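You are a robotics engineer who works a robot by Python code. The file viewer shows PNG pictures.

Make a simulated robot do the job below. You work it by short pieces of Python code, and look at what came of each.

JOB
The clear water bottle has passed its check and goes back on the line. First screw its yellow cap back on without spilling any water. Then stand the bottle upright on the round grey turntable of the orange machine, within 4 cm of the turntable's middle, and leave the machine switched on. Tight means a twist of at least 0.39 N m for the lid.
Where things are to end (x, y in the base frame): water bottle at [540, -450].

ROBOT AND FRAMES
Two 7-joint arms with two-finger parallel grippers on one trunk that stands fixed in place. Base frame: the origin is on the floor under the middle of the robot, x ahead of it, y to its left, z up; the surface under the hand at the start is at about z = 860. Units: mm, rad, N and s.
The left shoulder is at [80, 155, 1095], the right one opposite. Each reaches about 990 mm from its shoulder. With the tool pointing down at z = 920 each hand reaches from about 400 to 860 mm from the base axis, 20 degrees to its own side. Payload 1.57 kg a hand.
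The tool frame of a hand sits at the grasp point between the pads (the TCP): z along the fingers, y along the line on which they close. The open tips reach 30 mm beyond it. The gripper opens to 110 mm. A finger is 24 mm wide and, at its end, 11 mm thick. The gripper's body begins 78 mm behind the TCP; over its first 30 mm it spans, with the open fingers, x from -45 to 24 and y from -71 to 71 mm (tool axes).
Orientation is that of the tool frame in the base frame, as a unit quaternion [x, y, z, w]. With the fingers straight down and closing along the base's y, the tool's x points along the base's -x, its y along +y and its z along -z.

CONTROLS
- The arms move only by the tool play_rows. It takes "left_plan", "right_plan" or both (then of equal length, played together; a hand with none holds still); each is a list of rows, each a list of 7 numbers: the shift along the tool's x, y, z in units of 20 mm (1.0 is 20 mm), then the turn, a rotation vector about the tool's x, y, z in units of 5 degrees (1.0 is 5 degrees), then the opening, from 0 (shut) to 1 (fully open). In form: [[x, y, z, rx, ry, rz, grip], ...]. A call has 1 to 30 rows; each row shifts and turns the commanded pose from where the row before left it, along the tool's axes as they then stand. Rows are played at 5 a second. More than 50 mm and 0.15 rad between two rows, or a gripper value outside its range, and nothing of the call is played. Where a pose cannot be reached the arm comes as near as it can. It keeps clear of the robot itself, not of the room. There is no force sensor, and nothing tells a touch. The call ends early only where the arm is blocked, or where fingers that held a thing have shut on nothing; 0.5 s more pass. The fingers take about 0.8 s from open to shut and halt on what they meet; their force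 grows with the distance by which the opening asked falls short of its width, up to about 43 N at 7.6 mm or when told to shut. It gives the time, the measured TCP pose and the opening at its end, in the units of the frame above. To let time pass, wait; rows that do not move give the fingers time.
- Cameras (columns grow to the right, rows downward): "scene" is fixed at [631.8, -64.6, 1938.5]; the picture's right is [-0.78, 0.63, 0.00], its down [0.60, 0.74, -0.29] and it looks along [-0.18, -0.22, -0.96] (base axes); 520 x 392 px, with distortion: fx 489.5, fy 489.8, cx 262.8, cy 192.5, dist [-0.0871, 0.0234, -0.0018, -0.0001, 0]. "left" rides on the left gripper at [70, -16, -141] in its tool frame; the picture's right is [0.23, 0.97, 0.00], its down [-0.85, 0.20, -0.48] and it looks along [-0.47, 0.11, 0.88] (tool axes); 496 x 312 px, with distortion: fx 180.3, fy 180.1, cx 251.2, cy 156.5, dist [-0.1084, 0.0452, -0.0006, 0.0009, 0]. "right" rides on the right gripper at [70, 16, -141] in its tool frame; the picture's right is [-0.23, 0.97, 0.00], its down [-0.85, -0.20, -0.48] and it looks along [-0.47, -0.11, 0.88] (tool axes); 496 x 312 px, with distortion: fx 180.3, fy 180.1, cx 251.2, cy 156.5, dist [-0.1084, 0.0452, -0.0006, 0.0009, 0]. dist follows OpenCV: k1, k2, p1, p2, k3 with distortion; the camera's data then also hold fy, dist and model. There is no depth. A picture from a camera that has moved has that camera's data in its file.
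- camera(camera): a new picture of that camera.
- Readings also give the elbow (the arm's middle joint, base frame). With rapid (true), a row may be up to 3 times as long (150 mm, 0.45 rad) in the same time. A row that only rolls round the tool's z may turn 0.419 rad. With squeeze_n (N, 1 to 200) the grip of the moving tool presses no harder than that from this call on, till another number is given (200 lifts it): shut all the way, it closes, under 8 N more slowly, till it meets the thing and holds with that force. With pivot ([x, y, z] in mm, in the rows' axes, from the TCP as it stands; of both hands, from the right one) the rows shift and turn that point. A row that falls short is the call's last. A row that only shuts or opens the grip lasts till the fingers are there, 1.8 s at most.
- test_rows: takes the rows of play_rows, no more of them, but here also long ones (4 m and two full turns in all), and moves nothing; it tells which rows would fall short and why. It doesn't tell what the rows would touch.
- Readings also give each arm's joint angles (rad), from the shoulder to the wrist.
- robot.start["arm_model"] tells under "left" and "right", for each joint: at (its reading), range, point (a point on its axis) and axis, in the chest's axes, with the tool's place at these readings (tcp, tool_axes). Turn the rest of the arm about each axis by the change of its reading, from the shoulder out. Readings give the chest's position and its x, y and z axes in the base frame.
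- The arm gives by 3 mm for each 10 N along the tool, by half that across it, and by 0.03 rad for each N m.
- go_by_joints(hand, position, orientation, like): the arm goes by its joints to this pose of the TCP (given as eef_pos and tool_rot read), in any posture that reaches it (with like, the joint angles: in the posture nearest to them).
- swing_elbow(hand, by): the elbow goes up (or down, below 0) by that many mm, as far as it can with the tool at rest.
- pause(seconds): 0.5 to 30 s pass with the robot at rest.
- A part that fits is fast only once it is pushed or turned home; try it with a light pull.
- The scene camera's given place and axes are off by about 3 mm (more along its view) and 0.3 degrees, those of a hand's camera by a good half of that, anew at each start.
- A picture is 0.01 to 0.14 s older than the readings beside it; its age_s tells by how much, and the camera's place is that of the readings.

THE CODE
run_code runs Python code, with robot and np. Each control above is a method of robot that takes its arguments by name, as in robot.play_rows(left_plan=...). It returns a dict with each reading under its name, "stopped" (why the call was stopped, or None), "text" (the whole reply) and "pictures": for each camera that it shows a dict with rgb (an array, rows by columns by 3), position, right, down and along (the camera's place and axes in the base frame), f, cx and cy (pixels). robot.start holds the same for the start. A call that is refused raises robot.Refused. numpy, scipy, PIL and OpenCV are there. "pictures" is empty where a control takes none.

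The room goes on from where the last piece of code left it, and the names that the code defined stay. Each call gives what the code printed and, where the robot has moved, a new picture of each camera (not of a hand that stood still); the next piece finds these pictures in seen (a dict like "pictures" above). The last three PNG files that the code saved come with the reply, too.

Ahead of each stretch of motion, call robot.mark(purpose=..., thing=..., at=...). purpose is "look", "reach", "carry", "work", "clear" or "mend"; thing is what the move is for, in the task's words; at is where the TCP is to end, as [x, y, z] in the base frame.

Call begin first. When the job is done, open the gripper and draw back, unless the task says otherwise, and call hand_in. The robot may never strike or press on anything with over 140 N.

Request:
begin()

```text
The code runs in /workdir/runs/start0.
time: 0.0
left_eef_pos: [435.0, 0.3, 1352.8]
left_tool_rot: [0.0, 1.0, 0.0, -0.001]
left_finger_gap: 109.9
left_joint angles: [-0.604, 0.11, -0.024, 1.326, -0.134, 1.791, 0.555]
left_elbow: [146.6, 173.2, 1482.7]
right_eef_pos: [380.0, -345.2, 1323.0]
right_tool_rot: [0.0, 1.0, 0.0, 0.0]
right_finger_gap: 110.0
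right_joint angles: [0.346, -0.143, -0.012, 1.525, -0.152, 1.7, -0.382]
right_elbow: [64.2, -210.8, 1484.4]
chest position: [82.0, -0.3, 1094.9]
chest axes: [[1.0, -0.0002, -0.0021], [0.0002, 1.0, 0.0006], [0.0021, -0.0006, 1.0]]
at 0 s; pictures: scene, right, left
```

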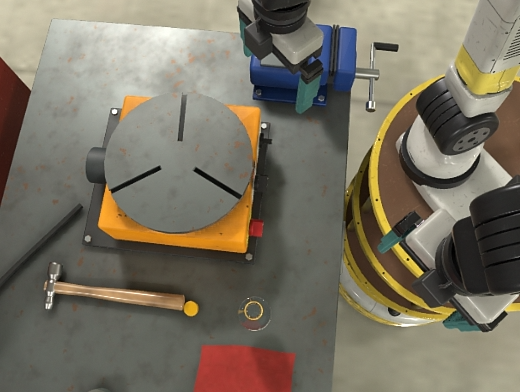

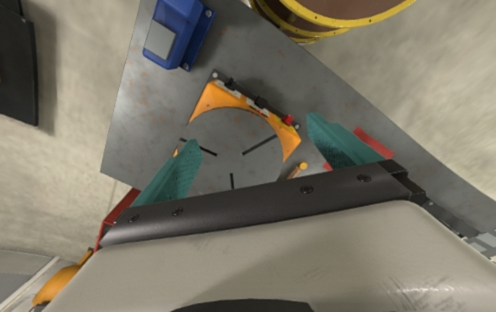

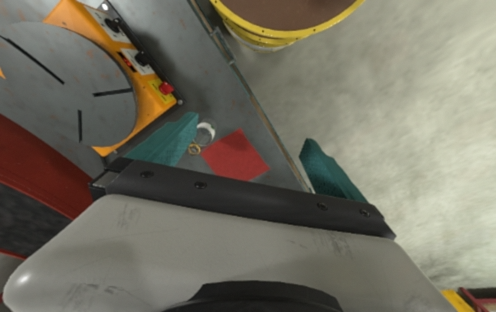

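```python
import cv2, json
from PIL import Image
s=robot.start
print(s.keys())
for k,v in s['pictures'].items():
    print(k,{a:(b if a!='rgb' else b.shape) for a,b in v.items()})
print(s['arm_model'])
def save(img,name,box=None,sc=3):
    if box: img=img[box[1]:box[3],box[0]:box[2]]
    im=cv2.resize(img,None,fx=sc,fy=sc,interpolation=cv2.INTER_CUBIC)
    Image.fromarray(im).save(name)
save(s['pictures']['scene']['rgb'],'a.png',None,2.5)
save(s['pictures']['left']['rgb'],'b.png',(0,0,330,210),4)
save(s['pictures']['right']['rgb'],'c.png',(100,0,430,210),4)
```

```text
dict_keys(['stopped', 'text', 'time', 'left_eef_pos', 'left_tool_rot', 'left_finger_gap', 'left_joint angles', 'left_elbow', 'right_eef_pos', 'right_tool_rot', 'right_finger_gap', 'right_joint angles', 'right_elbow', 'chest position', 'chest axes', 'pictures', 'arm_model'])
scene {'position': array([ 631.8,  -64.6, 1938.5]), 'right': array([-0.7767,  0.6298,  0.    ]), 'down': array([ 0.6031,  0.7438, -0.2882]), 'along': array([-0.1815, -0.2238, -0.9576]), 'f': 489.5, 'cx': 262.8, 'cy': 192.5, 'fy': 489.8, 'dist': array([-0.0871,  0.0234, -0.0018, -0.0001,  0.    ]), 'model': 'radial', 'age_s': 0.102, 'rgb': (392, 520, 3)}
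right {'position': array([ 311.1, -330.3, 1464.5]), 'right': array([ 2.287e-01,  9.735e-01, -4.000e-04]), 'down': array([ 0.8558, -0.2009,  0.4766]), 'along': array([ 0.4638, -0.1093, -0.8791]), 'f': 180.3, 'cx': 251.2, 'cy': 156.5, 'fy': 180.1, 'dist': array([-0.1084,  0.0452, -0.0006,  0.0009,  0.    ]), 'model': 'radial', 'age_s': 0.028, 'rgb': (312, 496, 3)}
left {'position': array([ 364.3,  -14.7, 1493. ]), 'right': array([-2.264e-01,  9.741e-01,  7.000e-04]), 'down': array([0.8555, 0.1986, 0.4782]), 'along': array([ 0.4657,  0.1088, -0.8783]), 'f': 180.3, 'cx': 251.2, 'cy': 156.5, 'fy': 180.1, 'dist': array([-0.1084,  0.0452, -0.0006,  0.0009,  0.    ]), 'model': 'radial', 'age_s': 0.03, 'rgb': (312, 496, 3)}
{'left': {'at': [-0.60388, 0.10926, -0.02496, 1.3261, -0.13491, 1.79141, 0.55467], 'range': [[-2.25147, 2.25147], [-1.46608, 2.05949], [-2.56563, 2.56563], [0.03491, 2.56563], [-2.86234, 2.86234], [-2.00713, 2.00713], [-3.00197, 3.00197]], 'point': [[-2.0, 131.7, -147.9], [-2.3, 155.6, 0.2], [8.0, 167.1, 116.8], [64.1, 172.6, 388.3], [151.8, 124.3, 450.2], [347.8, 2.7, 502.7], [348.0, 2.6, 432.7]], 'axis': [[-0.0021, 0.1599, 0.9871], [0.5682, 0.8125, -0.1304], [-0.0877, -0.0978, -0.9913], [0.5476, 0.8266, -0.13], [-0.8286, 0.514, -0.2219], [0.527, 0.8499, 0.0012], [-0.0033, 0.0007, 1.0]], 'slides': [False, False, False, False, False, False, False], 'tcp': [348.6, 2.5, 259.7], 'tool_axes': [[-1.0, 0.0003, -0.0033], [0.0003, 1.0, -0.0007], [0.0033, -0.0007, -1.0]]}, 'right': {'at': [0.34627, -0.14224, -0.01169, 1.52524, -0.15237, 1.6996, -0.38188], 'range': [[-2.25147, 2.25147], [-1.46608, 2.05949], [-2.56563, 2.56563], [0.03491, 2.56563], [-2.86234, 2.86234], [-2.00713, 2.00713], [-3.00197, 3.00197]], 'point': [[-2.0, -130.5, -147.7], [-2.3, -154.4, 0.4], [-18.3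, -167.3, 116.2], [-19.8, -211.4, 389.9], [75.8, -256.1, 442.3], [293.3, -343.6, 473.5], [293.5, -343.6, 403.5]], 'axis': [[0.0021, 0.1587, -0.9873], [0.3391, 0.9287, 0.15], [-0.1355, -0.1096, 0.9847], [0.35, 0.9245, 0.1511], [0.9197, -0.3697, 0.1317], [0.3729, 0.9279, 0.0006], [0.0032, -0.0006, -1.0]], 'slides': [False, False, False, False, False, False, False], 'tcp': [294.1, -343.7, 230.5], 'tool_axes': [[-1.0, 0.0002, -0.0032], [0.0002, 1.0, -0.0006], [0.0032, -0.0006, -1.0]]}}
at 0 s; pictures: a.png, b.png, c.png
```

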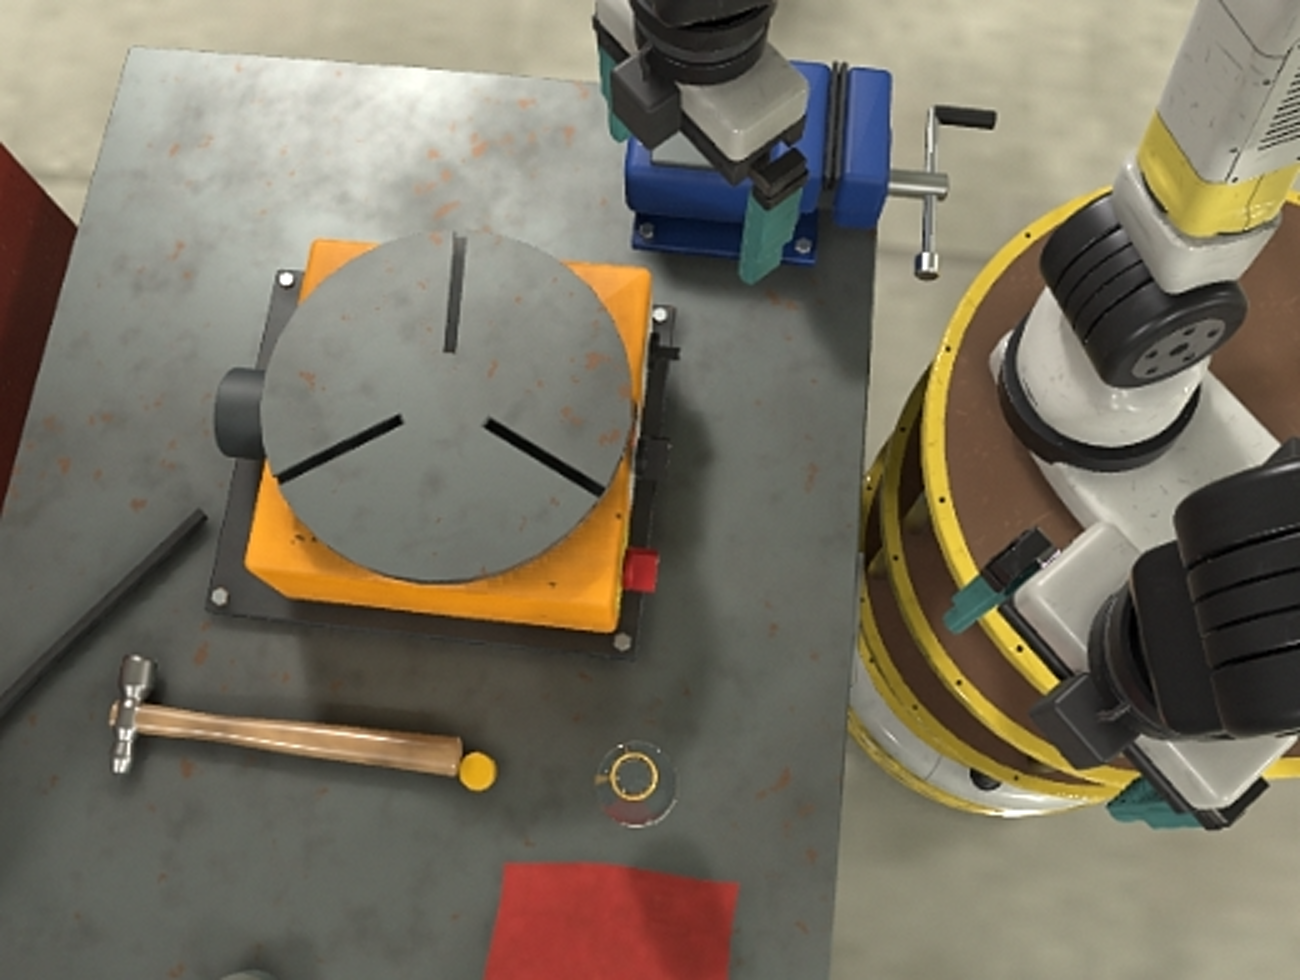

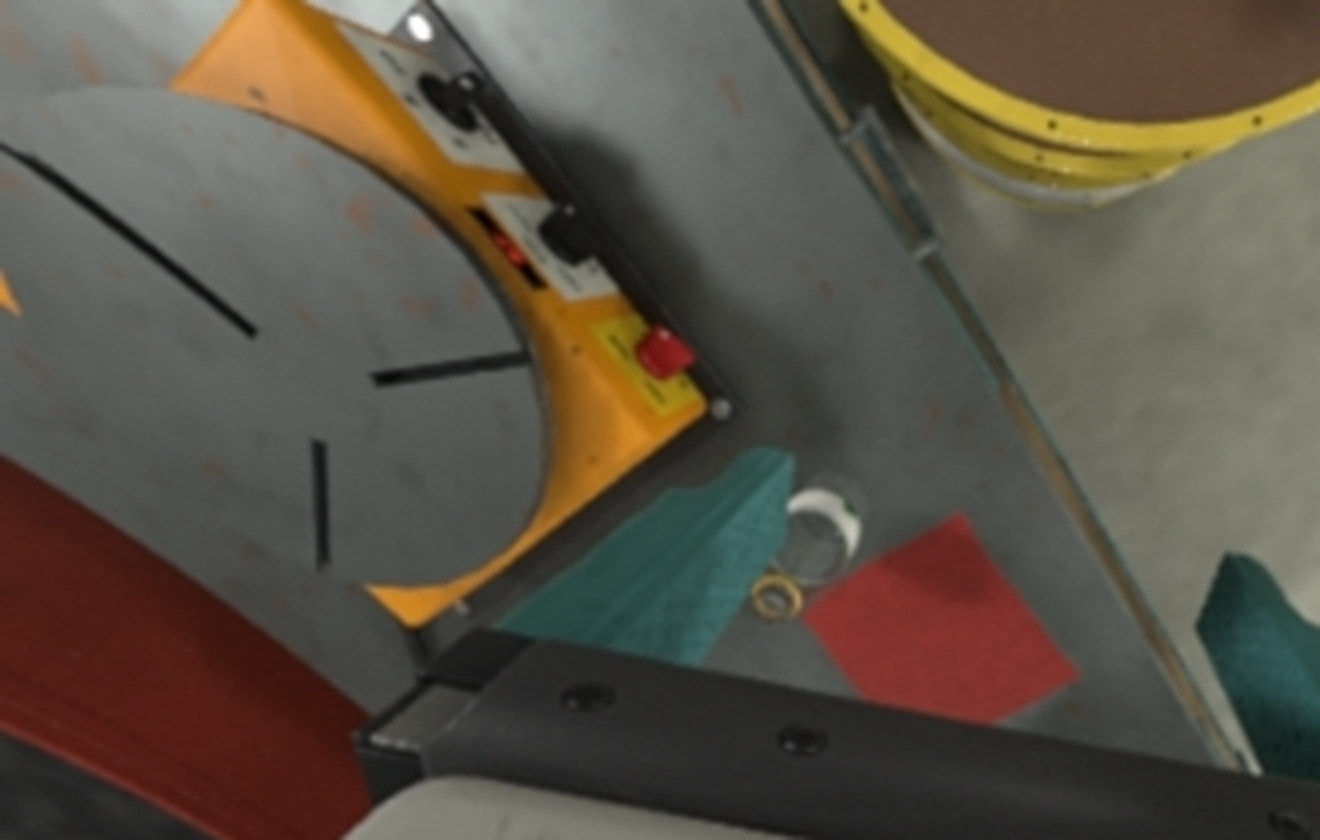

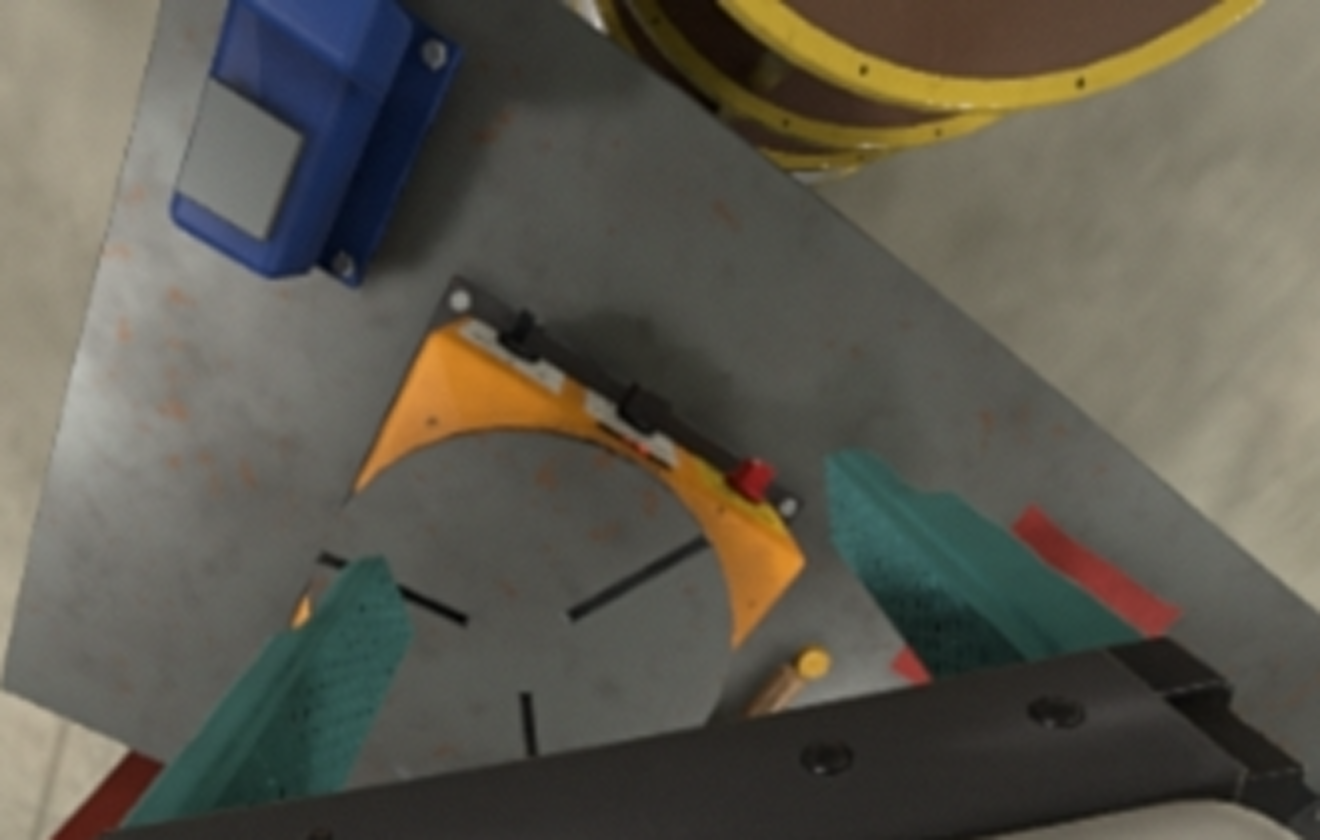

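```python
from scipy.spatial.transform import Rotation as R
np.set_printoptions(precision=3,suppress=True,linewidth=150)
def K(p): return np.array([[p['f'],0,p['cx']],[0,p['fy'],p['cy']],[0,0,1.]])
def ray(p,u,v):
    n=cv2.undistortPointsIter(np.array([[[u,v]]],float),K(p),np.array(p['dist'],float),None,None,(3,100,1e-9))[0,0]
    d=n[0]*np.array(p['right'])+n[1]*np.array(p['down'])+np.array(p['along'])
    return np.array(p['position'],float),d/np.linalg.norm(d)
def atz(p,u,v,z):
    o,d=ray(p,u,v); return o+d*(z-o[2])/d[2]
def proj(p,X):
    X=np.atleast_2d(np.array(X,float))-np.array(p['position'])
    M=np.array([p['right'],p['down'],p['along']])
    c=X@M.T
    return cv2.projectPoints(c,np.zeros(3),np.zeros(3),K(p),np.array(p['dist'],float))[0][:,0]
def tri(obs):
    A=np.zeros((3,3));b=np.zeros(3);rs=[]
    for p,u,v in obs:
        o,d=ray(p,u,v);M=np.eye(3)-np.outer(d,d);A+=M;b+=M@o;rs.append((o,M))
    X=np.linalg.solve(A,b)
    return X,[round(float(np.linalg.norm(M@(X-o))),1) for o,M in rs]
P0=s['pictures'];S,L,Rr=P0['scene'],P0['left'],P0['right']
save(S['rgb'],'a.png',(170,280,290,350),10)
save(L['rgb'],'b.png',(170,105,240,165),14)
save(Rr['rgb'],'c.png',(280,140,330,190),14)
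r=robot.camera(camera='scene');print(r['text'])
S2=r['pictures']['scene']
print(np.abs(S2['rgb'].astype(int)-S['rgb']).mean())
```

```text
taken
2.2911139455782314
at 2 s; pictures: a.png, b.png, c.png
```

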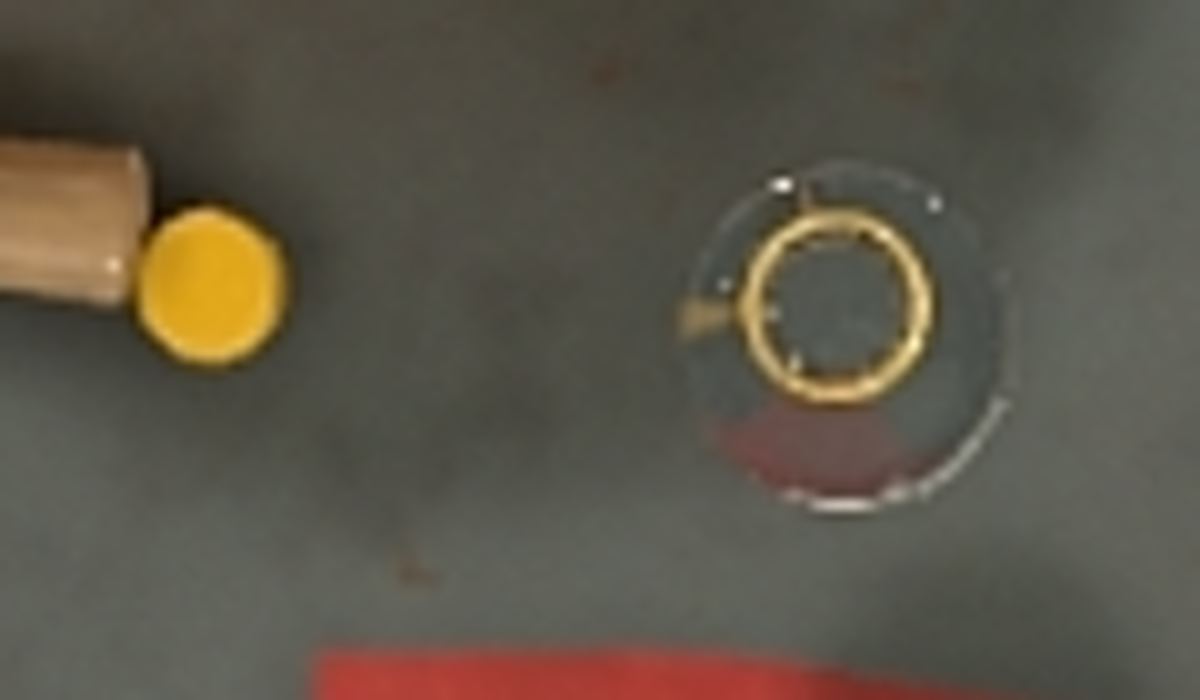

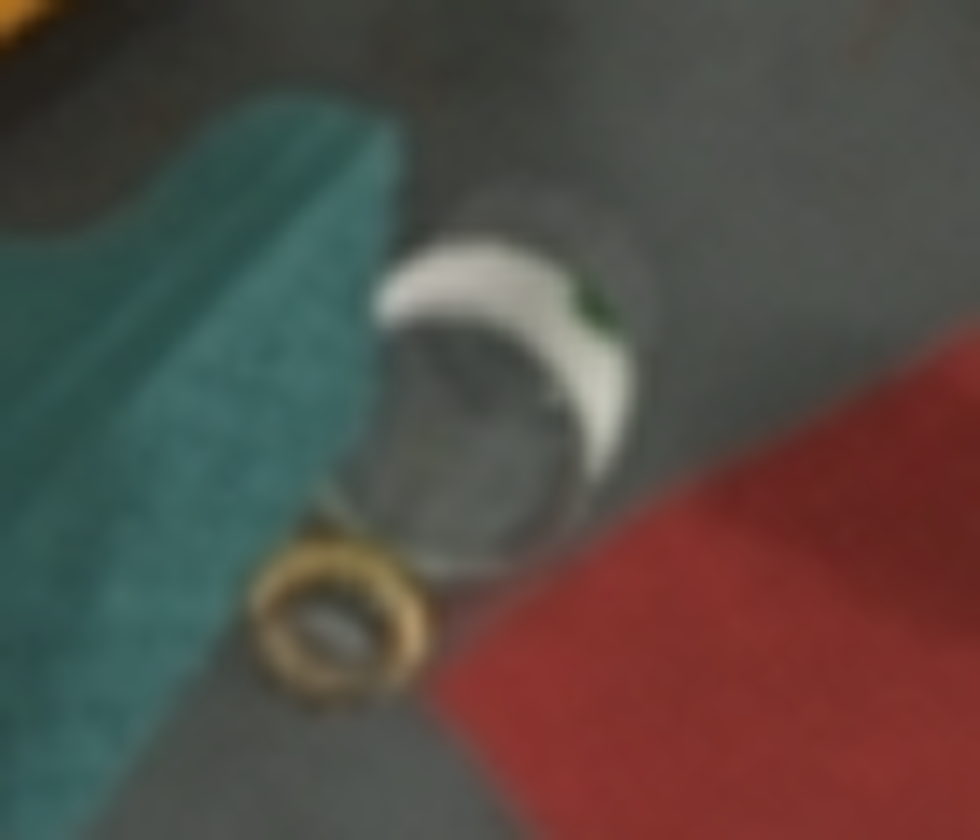

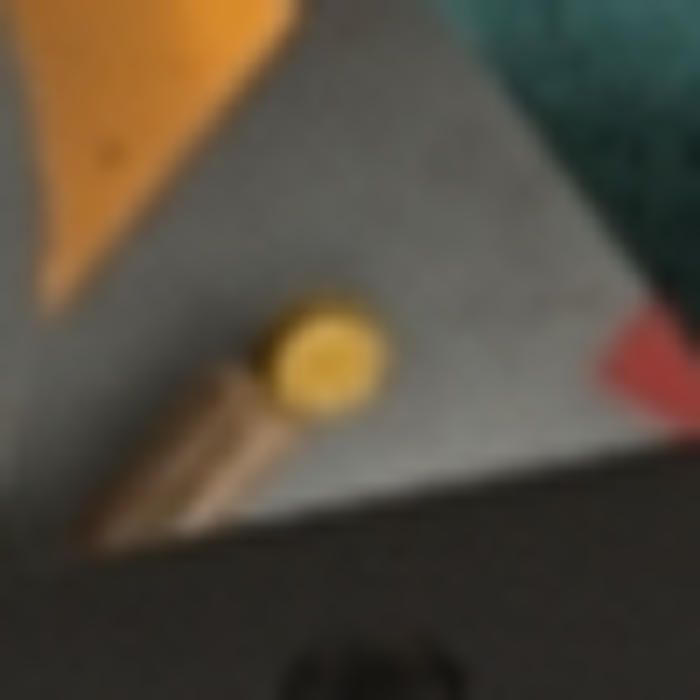

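```python
def px(box,sc,x,y): return (box[0]+(x+.5)/sc-.5, box[1]+(y+.5)/sc-.5)
capS=px((170,280),10,211,286);capR=px((280,140),14,330,362)
neckS=px((170,280),10,837,305);neckL=px((170,105),14,340,626)
print('cap',tri([(S,*capS),(Rr,*capR)]))
print('neck',tri([(S,*neckS),(L,*neckL)]))
for z in (860,875,890): print(z,atz(S,*capS,z))
for z in (860,1000,1050): print(z,atz(S,*neckS,z))
# bolts
print('bolt1',tri([(S,*px((0,0),2.5,622,641)),(L,*px((0,0),4,721,408)),(Rr,*px((100,0),4,788,507))]))
print('bolt2',tri([(S,*px((0,0),2.5,660,314)),(L,*px((0,0),4,420,26)),(Rr,*px((100,0),4,460,299))]))
print('cloth',tri([(S,*px((0,0),2.5,739,883)),(L,*px((0,0),4,963,512)),(Rr,*px((100,0),4,1033,506))]))
print('slot',tri([(S,*px((0,0),2.5,487,423)),(L,*px((0,0),4,374,380)),(Rr,*px((100,0),4,571,615))]))
print('slot',tri([(S,*px((0,0),2.5,450,352)),(L,*px((0,0),4,255,333)),(Rr,*px((100,0),4,467,622))]))
print('slot',tri([(S,*px((0,0),2.5,402,418)),(L,*px((0,0),4,319,440)),(Rr,*px((100,0),4,526,692))]))
S3=robot.camera(camera='scene')['pictures']['scene']
save(np.hstack([S['rgb'][60:290,60:300],S2['rgb'][60:290,60:300],S3['rgb'][60:290,60:300]]),'a.png',None,2)
```

```text
cap (array([ 714.001, -213.539,  861.198]), [1.9, 1.9])
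neck (array([ 613.06 , -116.437, 1051.13 ]), [3.2, 3.2])
860 [ 713.16  -212.013  860.   ]
875 [ 712.029 -209.963  875.   ]
890 [ 710.897 -207.913  890.   ]
860 [ 610.175 -123.931  860.   ]
1000 [ 612.982 -116.229 1000.   ]
1050 [ 613.984 -113.478 1050.   ]
bolt1 (array([ 543.639, -223.693,  869.343]), [3.4, 4.2, 1.5])
bolt2 (array([ 319.986, -446.35 ,  871.197]), [4.6, 3.4, 1.4])
cloth (array([596.071,  -0.202, 855.249]), [2.5, 4.1, 2.5])
slot (array([ 530.263, -406.609, 1019.018]), [3.6, 3.3, 0.9])
slot (array([ 517.551, -476.791, 1018.569]), [4.9, 3.2, 3.5])
slot (array([ 581.63 , -452.994, 1020.819]), [3.8, 3.2, 3.2])
at 4 s; pictures: a.png
```

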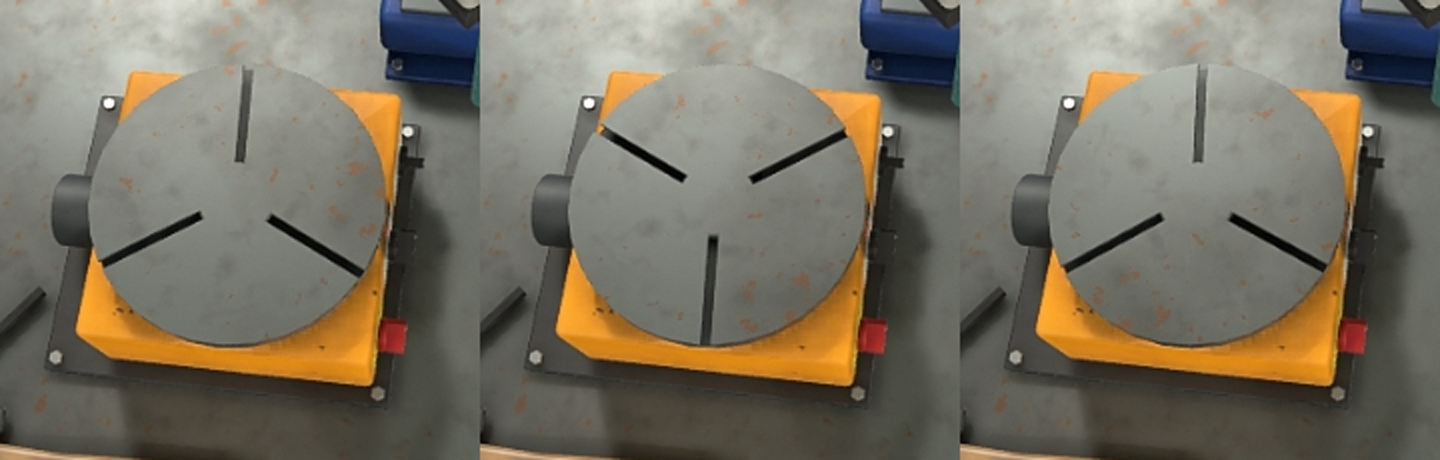

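```python
def circ(c,r,n=60):
    t=np.linspace(0,2*np.pi,n);return np.array(c)+np.c_[r*np.cos(t),r*np.sin(t),0*t]
def overlay(p,curves,name,box=None,sc=3):
    img=p['rgb'];box=box or (0,0,img.shape[1],img.shape[0])
    im=cv2.resize(img[box[1]:box[3],box[0]:box[2]],None,fx=sc,fy=sc,interpolation=cv2.INTER_CUBIC).copy()
    cols=[(255,0,0),(0,255,0),(0,128,255),(255,0,255),(0,255,255),(255,255,255)]
    for i,c in enumerate(curves):
        q=(proj(p,c)-np.array(box[:2])+.5)*sc-.5
        cv2.polylines(im,[np.round(q*16).astype(np.int32)],False,cols[i%6],1,cv2.LINE_AA,4)
    Image.fromarray(im).save(name)
b=[613,-119]
overlay(L,[circ(b+[860],32),circ(b+[900],32),circ(b+[950],32),circ(b+[1000],32),circ(b+[1050],17)],'a.png',(170,105,240,165),14)
for nm,(x,y),z in [('edge',(878,230),860),('edge',(832,970),860),('handle end',(461,738),880),('handle end',(455,777),880),('head',(130,715),880),('estop',(658,590),950),('mach corner',(617,632),990),('mach corner',(246,566),990),('grey',(250,975),900)]:
    print(nm,atz(S,*px((0,0),2.5,x,y),z))
AM=s['arm_model'];CP=np.array(s['chest position']);CA=np.array(s['chest axes'])
def fk(h,q,pts=False):
    m=AM[h];Rm=np.eye(3);t=np.zeros(3);P=[]
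    for i in range(7):
        a=np.array(m['axis'][i]);p=np.array(m['point'][i])
        P.append(CA.T@(Rm@p+t)+CP)
        Ri=R.from_rotvec(a/np.linalg.norm(a)*(q[i]-m['at'][i])).as_matrix()
        t=t+Rm@(p-Ri@p);Rm=Rm@Ri
    pos=CA.T@(Rm@np.array(m['tcp'])+t)+CP;Ro=CA.T@Rm@np.array(m['tool_axes']).T
    return (pos,Ro,np.array(P)) if pts else (pos,Ro)
print(fk('left',s['left_joint angles'],True))
def Rdown(yaw): return R.from_euler('z',yaw,degrees=True)*R.from_quat([0,1,0,0])
def Rside(az,tilt):
    a,t=np.radians([az,tilt]);z=np.array([np.cos(a)*np.cos(t),np.sin(a)*np.cos(t),-np.sin(t)])
    x=np.array([np.cos(a)*np.sin(t),np.sin(a)*np.sin(t),np.cos(t)]);return R.from_matrix(np.c_[x,np.cross(z,x),z])
from scipy.optimize import least_squares
def ik(h,p,Ro,q0,w=2):
    rg=np.array(AM[h]['range']);q0=np.array(q0,float)
    def f(q):
        a,b=fk(h,q);return np.r_[a-p,300*(R.from_matrix(b)*Ro.inv()).as_rotvec(),w*(q-q0)]
    r=least_squares(f,np.clip(q0,rg[:,0]+.01,rg[:,1]-.01),bounds=(rg[:,0],rg[:,1]));return r.x,np.linalg.norm(r.fun[:6])
for az in (-45,-60,-70):
  for tilt in (0,15):
    for p in ([613,-117,965],[540,-450,1125]):
      for q5 in (-2.4,2.4):
        q,e=ik('left',np.array(p),Rside(az,tilt),[-.3,.8,0,2,q5,1.4,0])
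        if e<3: print(az,tilt,p,q,round(e,1))
```

```text
edge [  95.119 -381.242  860.   ]
edge [582.29  105.211 860.   ]
handle end [ 705.853 -240.361  880.   ]
handle end [ 729.491 -217.256  880.   ]
head [ 921.472 -436.487  880.   ]
estop [ 502.683 -223.468  950.   ]
mach corner [ 553.896 -211.229  990.   ]
mach corner [ 752.577 -439.28   990.   ]
grey [ 953.001 -191.451  900.   ]
(array([ 431.077,    1.239, 1353.679]), array([[-1.   ,  0.002,  0.001],
       [ 0.002,  1.   , -0.001],
       [-0.001, -0.001, -1.   ]]), array([[  79.716,  131.489,  947.083],
       [  79.732,  155.3  , 1095.198],
       [  90.349,  166.677, 1211.782],
       [ 147.159,  171.846, 1483.142],
       [ 234.949,  123.373, 1544.779],
       [ 430.915,    1.461, 1596.681],
       [ 430.931,    1.355, 1526.681]]))
-45 0 [613, -117, 965] [-1.292  1.874 -1.313  2.229 -2.862  1.755  1.426] 0.1
-45 0 [613, -117, 965] [-0.245  0.93  -0.034  2.23   2.586  1.487 -0.1  ] 0.0
-45 15 [613, -117, 965] [ 0.789  1.71   1.403  2.258 -2.862  0.79  -2.025] 0.2
-45 15 [613, -117, 965] [-0.325  0.764 -0.085  2.258  2.614  1.12  -0.001] 0.0
-45 15 [540, -450, 1125] [-0.851  0.732  0.193  1.741 -2.638  0.601 -0.58 ] 0.0
-45 15 [540, -450, 1125] [-1.645  1.009 -1.003  1.741  2.862  0.49   0.932] 0.1
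-60 0 [613, -117, 965] [-1.136  2.023 -1.479  2.101 -2.787  2.007  1.593] 0.2
-60 0 [613, -117, 965] [-0.184  0.935 -0.1    2.102  2.21   1.432  0.055] 0.0
-60 15 [613, -117, 965] [ 0.797  1.461  1.272  2.133 -2.862  0.304 -1.894] 0.1
-60 15 [613, -117, 965] [-0.257  0.784 -0.142  2.133  2.178  1.11   0.181] 0.0
-60 15 [540, -450, 1125] [-0.332  0.88   0.798  1.742 -2.862  0.497 -0.913] 0.1
-60 15 [540, -450, 1125] [-0.876  0.712 -0.     1.743  2.862  0.497  0.105] 0.0
-70 0 [613, -117, 965] [-0.174  0.957 -0.151  1.985  1.991  1.447  0.184] 0.0
-70 0 [540, -450, 1125] [ 0.028  1.685  1.601  1.752 -2.862  0.539 -1.987] 0.2
-70 0 [540, -450, 1125] [-0.661  0.824  0.171  1.752  2.586  0.858  0.125] 0.0
-70 15 [613, -117, 965] [ 0.771  1.374  1.207  2.018 -2.862  0.003 -1.88 ] 0.1
-70 15 [613, -117, 965] [-0.259  0.819 -0.211  2.019  1.927  1.17   0.321] 0.0
-70 15 [540, -450, 1125] [-0.151  1.024  1.03   1.695 -2.862  0.318 -1.195] 0.1
-70 15 [540, -450, 1125] [-0.666  0.738  0.195  1.695  2.44   0.472  0.299] 0.0
at 4 s; pictures: a.png
```

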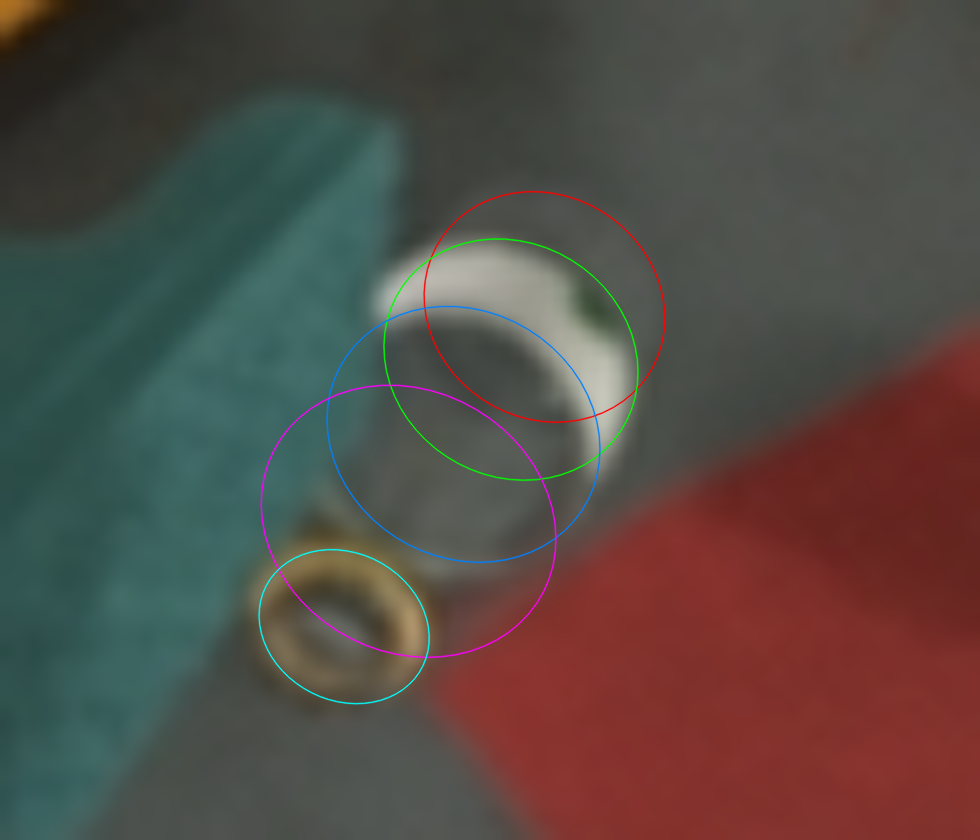

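```python
cmd={h:(np.array(s[h+'_eef_pos'],float),R.from_quat(s[h+'_tool_rot']),1.0) for h in('left','right')}
def rows_from(h,poses):
    p,Ro,g=cmd[h];rows=[]
    for p2,R2,g2 in poses:
        rows.append([*(Ro.inv().apply(p2-p)/20),*(np.degrees((Ro.inv()*R2).as_rotvec())/5),float(np.clip(g2,0,1))]);p,Ro=p2,R2
    return [[float(x) for x in r] for r in rows]
def ease(n,a=.25):
    t=(np.arange(n)+.5)/n;v=np.minimum(1,np.minimum(t,1-t)/a);return np.cumsum(v)/v.sum()
def line(h,p2=None,R2=None,g2=None,n=10,frm=None,via=None,a=.25):
    p,Ro,g=frm or cmd[h]
    p2=p if p2 is None else np.array(p2,float);R2=Ro if R2 is None else R2;g2=g if g2 is None else g2
    rv=(Ro.inv()*R2).as_rotvec();out=[]
    for u in ease(n,a):
        c=[p]+[np.array(v,float) for v in (via or [])]+[p2]
        while len(c)>1: c=[x*(1-u)+y*u for x,y in zip(c,c[1:])]
        out.append((c[0],Ro*R.from_rotvec(rv*u),g+(g2-g)*u))
    return out
def kw_of(left,right):
    kw={}
    if left: kw['left_plan']=rows_from('left',left)
    if right: kw['right_plan']=rows_from('right',right)
    return kw
def test(left=None,right=None):
    kw=kw_of(left,right)
    for k,v in kw.items():
        v=np.array(v);print(k,'max step',np.linalg.norm(v[:,:3],axis=1).max()*20,np.radians(np.linalg.norm(v[:,3:6],axis=1).max()*5))
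    r=robot.test_rows(**kw);print(r['text']);return r
def report(r):
    print('t',r['time'],'stopped',r['stopped'])
    for h in('left','right'):
        p=np.array(r[h+'_eef_pos']);Ro=R.from_quat(r[h+'_tool_rot'])
        print(h,p,'dp',p-cmd[h][0],'drot',(Ro*cmd[h][1].inv()).as_rotvec(),'gap',r[h+'_finger_gap'],'q',np.array(r[h+'_joint angles']))
def play(left=None,right=None,**k):
    global last
    r=robot.play_rows(**kw_of(left,right),**k);last=r
    if left: cmd['left']=left[-1]
    if right: cmd['right']=right[-1]
    report(r)
    if r['stopped']: print(r['text'])
    return r
RL=Rside(-60,10);B=np.array([613,-118,965.])
preL=B-RL.apply([0,0,110])
n=28
pl=line('left',preL,RL,1,n,via=[[520,30,1200]])
pr=line('right',[712,-213,985],Rdown(135),.55,n,via=[[700,-260,1300]])
test(left=pl);test(right=pr);test(pl,pr)
q=s['left_joint angles']
for p,Ro,g in pl:
    q,e=ik('left',p,Ro,q);print(p,q,round(e,1))
```

```text
left_plan max step 20.26921985381273 0.1121316923664146
every row is in reach
right_plan max step 27.02953551257877 0.11219973762820713
every row is in reach
left_plan max step 20.26921985381273 0.1121316923664146
right_plan max step 27.02953551257877 0.11219973762820713
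every row is in reach
[ 435.578    0.501 1351.76 ] [-0.598  0.121 -0.028  1.317 -0.128  1.79   0.555] 0.0
[ 437.304    1.093 1348.63 ] [-0.59   0.121 -0.034  1.325 -0.111  1.78   0.562] 0.0
[ 440.161    2.04  1343.386] [-0.576  0.122 -0.044  1.337 -0.083  1.764  0.573] 0.0
[ 444.115    3.284 1335.982] [-0.557  0.122 -0.058  1.355 -0.044  1.741  0.589] 0.0
[ 449.122    4.744 1326.357] [-0.532  0.123 -0.076  1.38   0.006  1.71   0.606] 0.0
[ 455.124    6.316 1314.434] [-0.503  0.125 -0.097  1.413  0.067  1.672  0.626] 0.0
[ 462.051    7.87  1300.114] [-0.469  0.127 -0.12   1.454  0.138  1.625  0.645] 0.0
[ 469.309    9.177 1284.417] [-0.435  0.131 -0.144  1.501  0.215  1.574  0.661] 0.0
[ 476.357   10.103 1268.434] [-0.401  0.137 -0.167  1.552  0.293  1.523  0.671] 0.0
[ 483.196   10.649 1252.164] [-0.369  0.144 -0.188  1.604  0.372  1.471  0.676] 0.0
[ 489.826   10.815 1235.609] [-0.337  0.153 -0.206  1.659  0.453  1.419  0.675] 0.0
[ 496.246   10.6   1218.767] [-0.307  0.165 -0.223  1.715  0.537  1.369  0.667] 0.0
[ 502.457   10.005 1201.639] [-0.277  0.18  -0.236  1.773  0.625  1.32   0.653] 0.0
[ 508.459    9.029 1184.225] [-0.248  0.197 -0.247  1.831  0.717  1.274  0.631] 0.0
[ 514.251    7.673 1166.525] [-0.219  0.219 -0.255  1.889  0.815  1.232  0.601] 0.0
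[ 519.834    5.936 1148.539] [-0.191  0.245 -0.258  1.947  0.919  1.195  0.563] 0.0
[ 525.208    3.819 1130.266] [-0.163  0.275 -0.258  2.004  1.03   1.165  0.517] 0.0
[ 530.372    1.322 1111.708] [-0.136  0.311 -0.254  2.06   1.147  1.143  0.464] 0.0
[ 535.327   -1.556 1092.863] [-0.11   0.353 -0.246  2.113  1.271  1.13   0.403] 0.0
[ 540.072   -4.814 1073.732] [-0.086  0.4   -0.234  2.163  1.399  1.129  0.339] 0.0
[ 544.608   -8.453 1054.315] [-0.065  0.455 -0.219  2.209  1.531  1.141  0.272] 0.0
[ 548.633  -12.173 1036.028] [-0.047  0.512 -0.202  2.248  1.654  1.165  0.211] 0.0
[ 551.897  -15.576 1020.363] [-0.035  0.565 -0.185  2.276  1.757  1.193  0.162] 0.0
[ 554.472  -18.535 1007.414] [-0.026  0.611 -0.169  2.296  1.841  1.223  0.126] 0.0
[556.415 -20.946 997.26 ] [-0.019  0.649 -0.154  2.31   1.904  1.248  0.1  ] 0.0
[557.77  -22.726 989.964] [-0.015  0.676 -0.143  2.318  1.948  1.268  0.083] 0.0
[558.571 -23.817 985.569] [-0.012  0.693 -0.136  2.323  1.975  1.281  0.073] 0.0
[558.836 -24.184 984.101] [-0.011  0.699 -0.134  2.325  1.983  1.285  0.07 ] 0.0
at 6 s; pictures: scene
```

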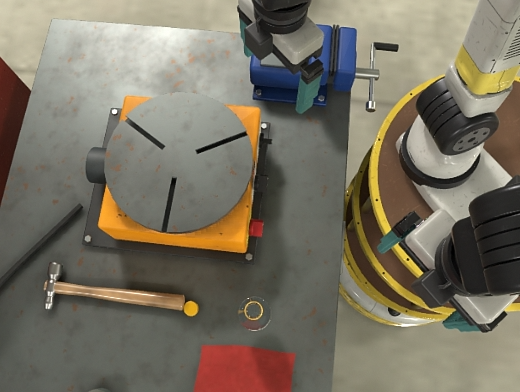

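```python
robot.mark(purpose='reach',thing='yellow cap and water bottle',at=[712,-213,985])
r=play(pl,pr)
print(r['pictures'].keys())
```

```text
t 13.1 stopped None
left [556.8 -23.2 985.3] dp [-2.036  0.984  1.199] drot [-0.001 -0.003  0.003] gap 109.9 q [-0.003  0.682 -0.129  2.344  1.979  1.286  0.059]
right [ 711.4 -213.6  985.1] dp [-0.6 -0.6  0.1] drot [0.001 0.002 0.001] gap 61.5 q [ 0.262  0.787  0.368  1.253 -0.456  1.176 -2.168]
dict_keys([])
at 13 s; pictures: scene, right, left
```

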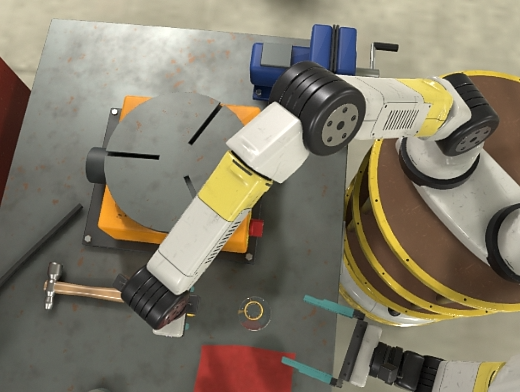

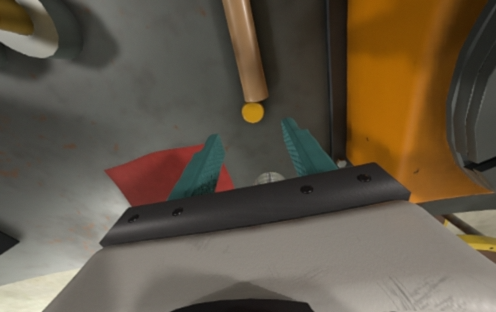

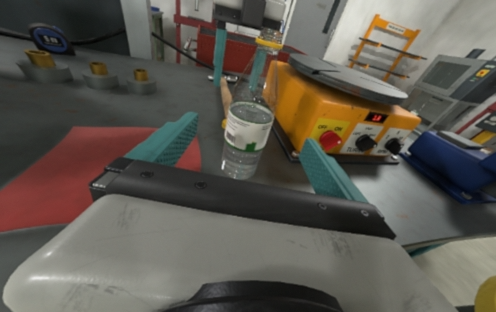

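```python
def shot(c,n=4):
    ps=[robot.camera(camera=c)['pictures'][c] for _ in range(n)]
    p=dict(ps[-1]);p['rgb']=np.round(np.mean([x['rgb'] for x in ps],0)).astype(np.uint8);return p
L1,R1,S1=shot('left'),shot('right'),shot('scene')
print(L1['position'],seen['left']['position'],R1['position'])
save(L1['rgb'],'a.png',(190,0,330,190),6)
save(R1['rgb'],'b.png',(200,80,310,150),10)
save(S1['rgb'],'c.png',(220,270,370,392),7)
```

```text
[ 506.7   97.2 1079.4] [ 506.6   97.2 1079.6] [ 749.5 -275.2 1126.9]
at 17 s; pictures: a.png, b.png, c.png
```

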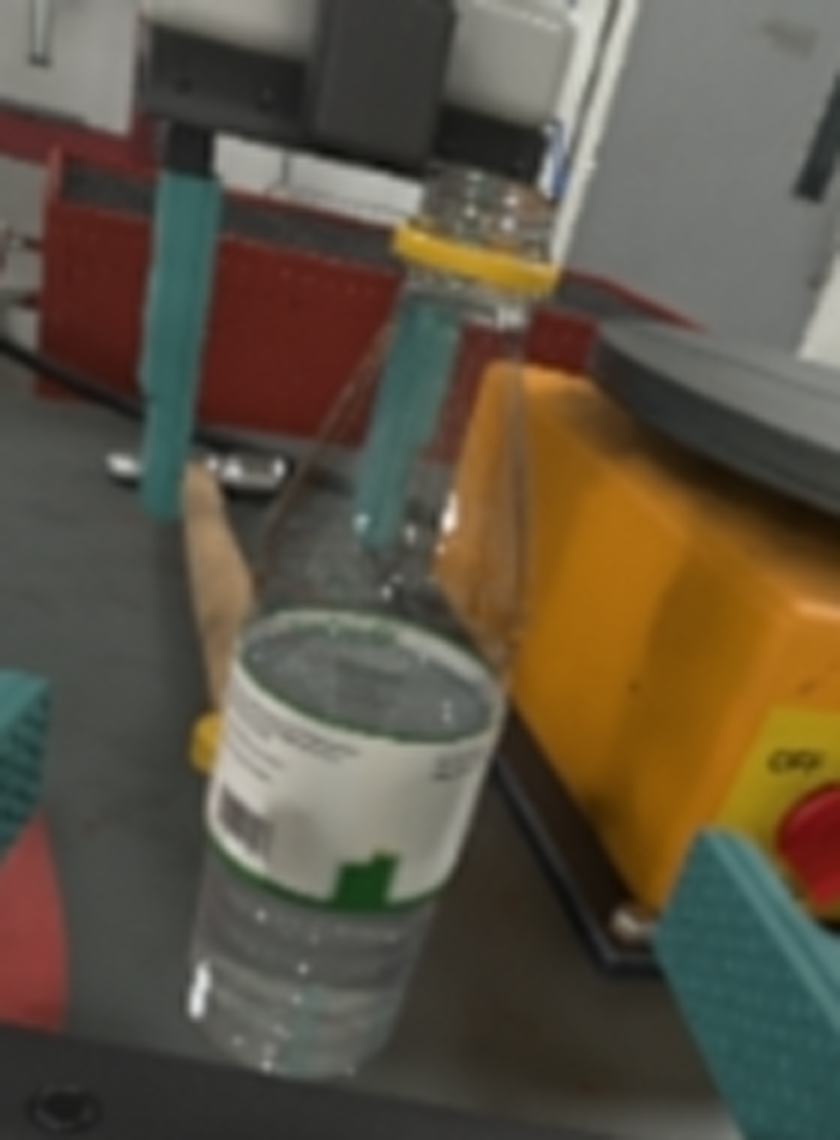

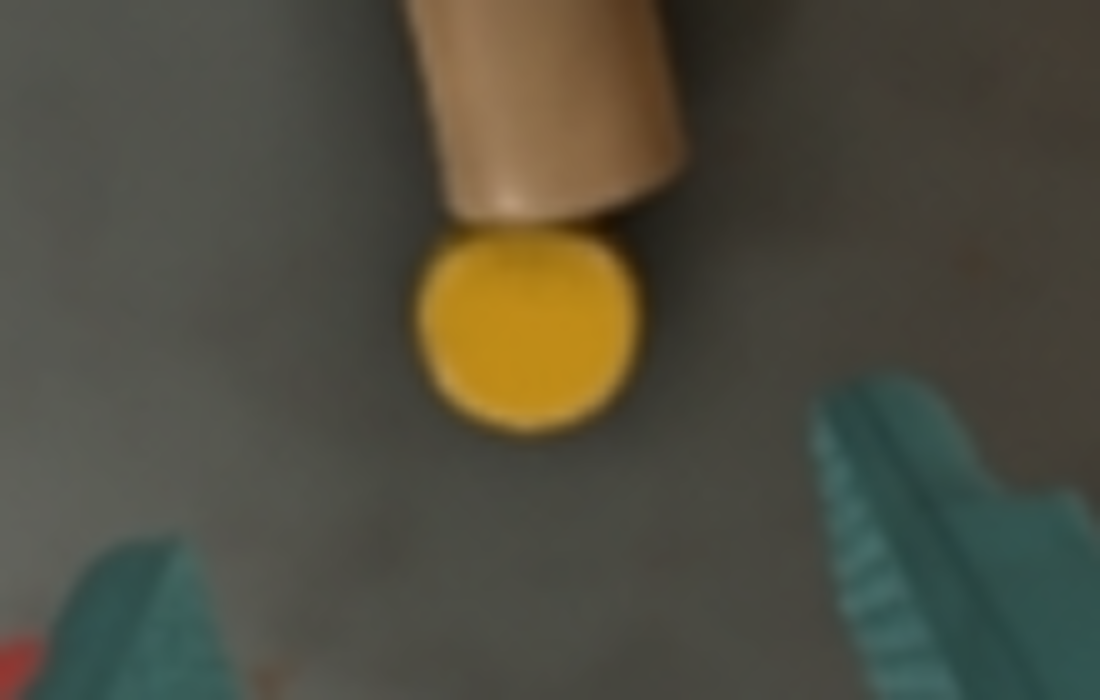

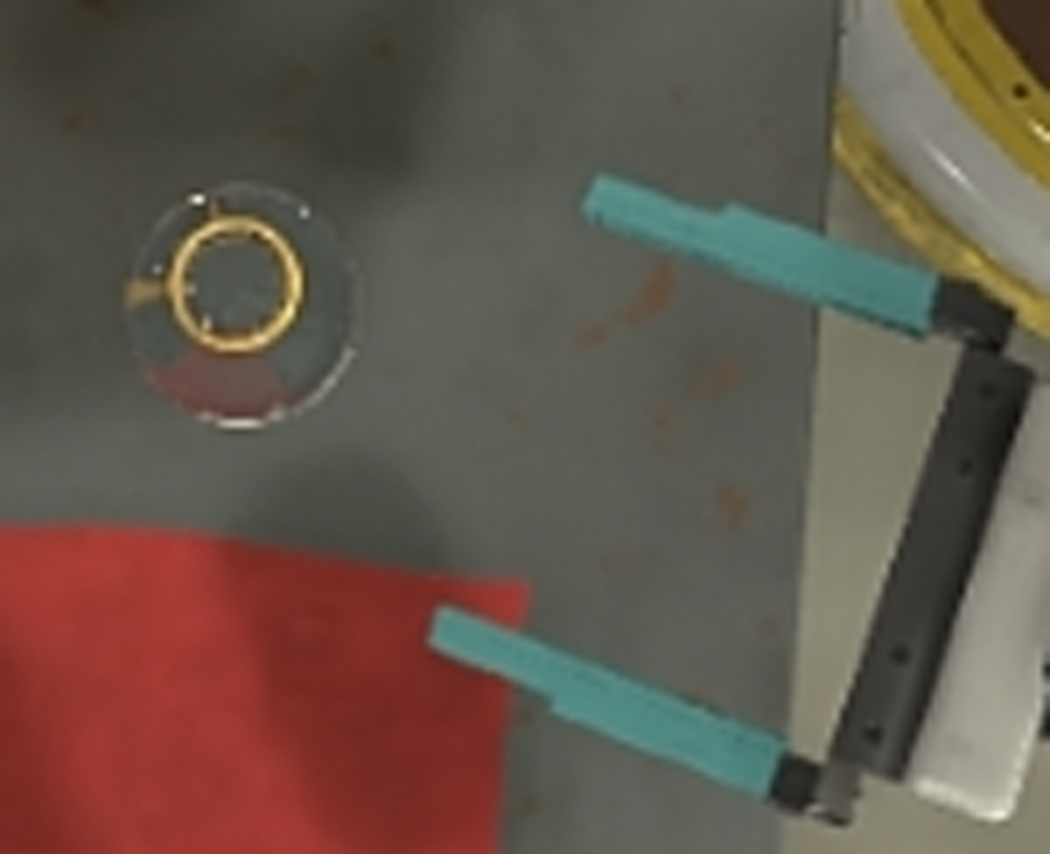

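```python
def tool(h,X,r=None):
    r=r or last;return np.array(r[h+'_eef_pos'])+R.from_quat(r[h+'_tool_rot']).apply(X)
for y,(u,v) in ((55,(582,212)),(-55,(441,604)),(66,(598,173)),(-66,(428,642))):
    X=tool('left',[3,y,30]);o=np.array(px((220,270),7,u,v));print(y,X,proj(S1,X),o-proj(S1,X),atz(S1,*o,X[2])-X)
ringL=px((190,0),6,477,260)
print('ring L0,L1',tri([(L,*neckL),(L1,*ringL)]),'S,L1',tri([(S,*neckS),(L1,*ringL)]))
capR1=px((200,80),10,528,322)
print('cap',tri([(Rr,*capR),(R1,*capR1)]),tri([(S,*capS),(R1,*capR1)]))
for z in (870,874,878): print(z,atz(R1,*capR1,z),atz(Rr,*capR,z),np.linalg.norm(atz(R1,*px((200,80),10,416,322),z)-atz(R1,*px((200,80),10,640,322),z)))
print('bolt',tri([(L,*px((0,0),4,721,408)),(Rr,*px((100,0),4,788,507)),(L1,*px((190,0),6,632,918)),(R1,341,163)]))
b=[613,-120]
overlay(L1,[circ(b+[860],32),circ(b+[915],32),circ(b+[960],32),circ(b+[975],32),circ(b+[1048],17),circ(b+[1062],14)],'a.png',(190,0,330,190),6)
```

```text
55 [524.392 -76.851 982.99 ] [[302.128 297.192]] [[0.586 2.665]] [2.42  4.635 0.   ]
-55 [619.464 -21.522 983.209] [[282.39  352.584]] [[0.182 3.273]] [3.528 4.836 0.   ]
66 [514.885 -82.383 982.968] [[304.039 291.8  ]] [[0.961 2.485]] [1.656 4.848 0.   ]
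-66 [628.972 -15.99  983.231] [[280.354 358.267]] [[0.361 3.019]] [2.955 4.676 0.   ]
ring L0,L1 (array([ 609.794, -116.705, 1059.943]), [2.4, 2.4]) S,L1 (array([ 612.661, -113.649, 1060.9  ]), [1.7, 1.7])
cap (array([ 711.197, -217.325,  866.752]), [1.1, 1.1]) (array([ 711.456, -214.249,  853.686]), [2.6, 2.6])
870 [ 711.673 -219.172  870.   ] [ 709.213 -216.812  870.   ] 32.227566133283595
874 [ 712.262 -220.044  874.   ] [ 706.534 -217.576  874.   ] 31.725774523578902
878 [ 712.851 -220.916  878.   ] [ 703.856 -218.339  878.   ] 31.223982913874227
bolt (array([ 542.708, -225.63 ,  876.039]), [4.2, 0.8, 4.4, 1.5])
at 17 s; pictures: a.png
```

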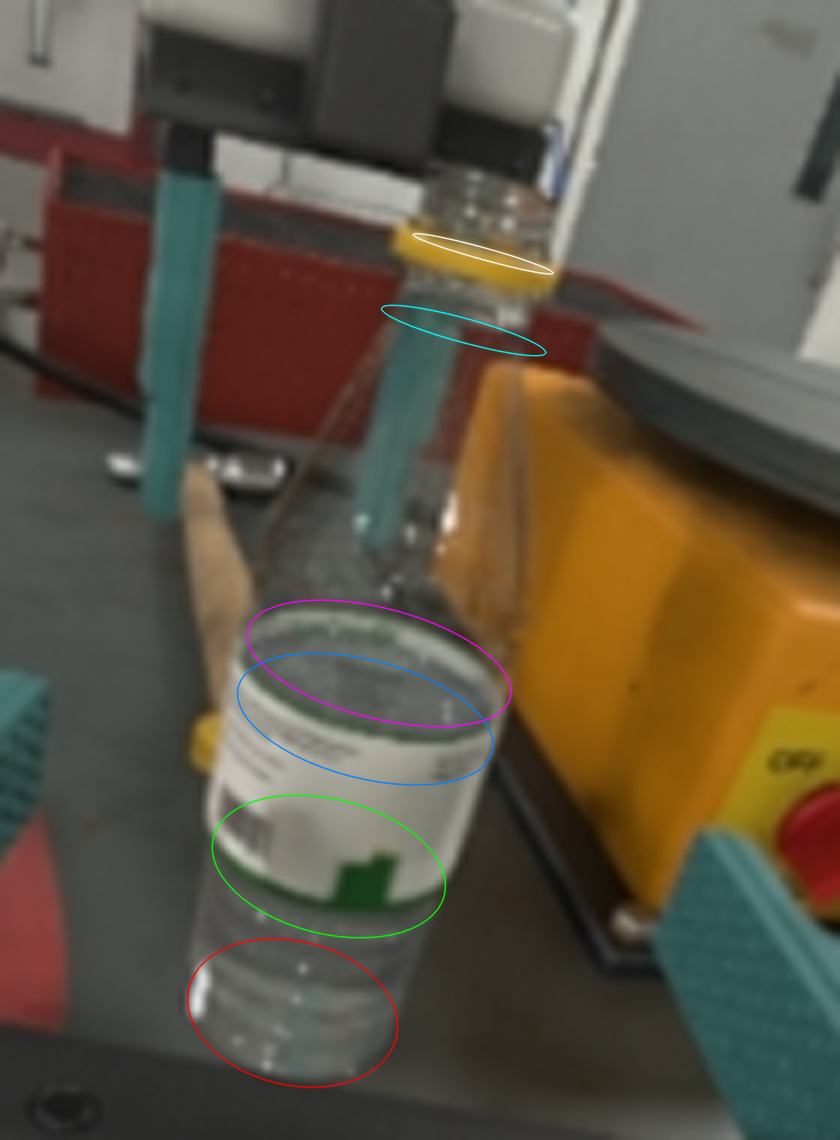

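```python
def fing(h,r=None):
    r=r or last;g=r[h+'_finger_gap']/2
    out=[tool(h,[[12,sg*g,-30],[12,sg*g,30],[-12,sg*g,30],[-12,sg*g,-30]],r) for sg in(1,-1)]
    out+=[tool(h,[[12,sg*g,30],[12,sg*(g+11),30],[12,sg*(g+11),0]],r) for sg in(1,-1)]
    return out+[tool(h,[[0,-g,30],[0,g,30]],r)]
overlay(R1,fing('right')+[circ([711,-218,872],16)],'a.png',(165,85,345,205),7)
overlay(L1,fing('right')+fing('left'),'b.png',(140,0,360,200),5)
```

```text
at 17 s; pictures: a.png, b.png
```

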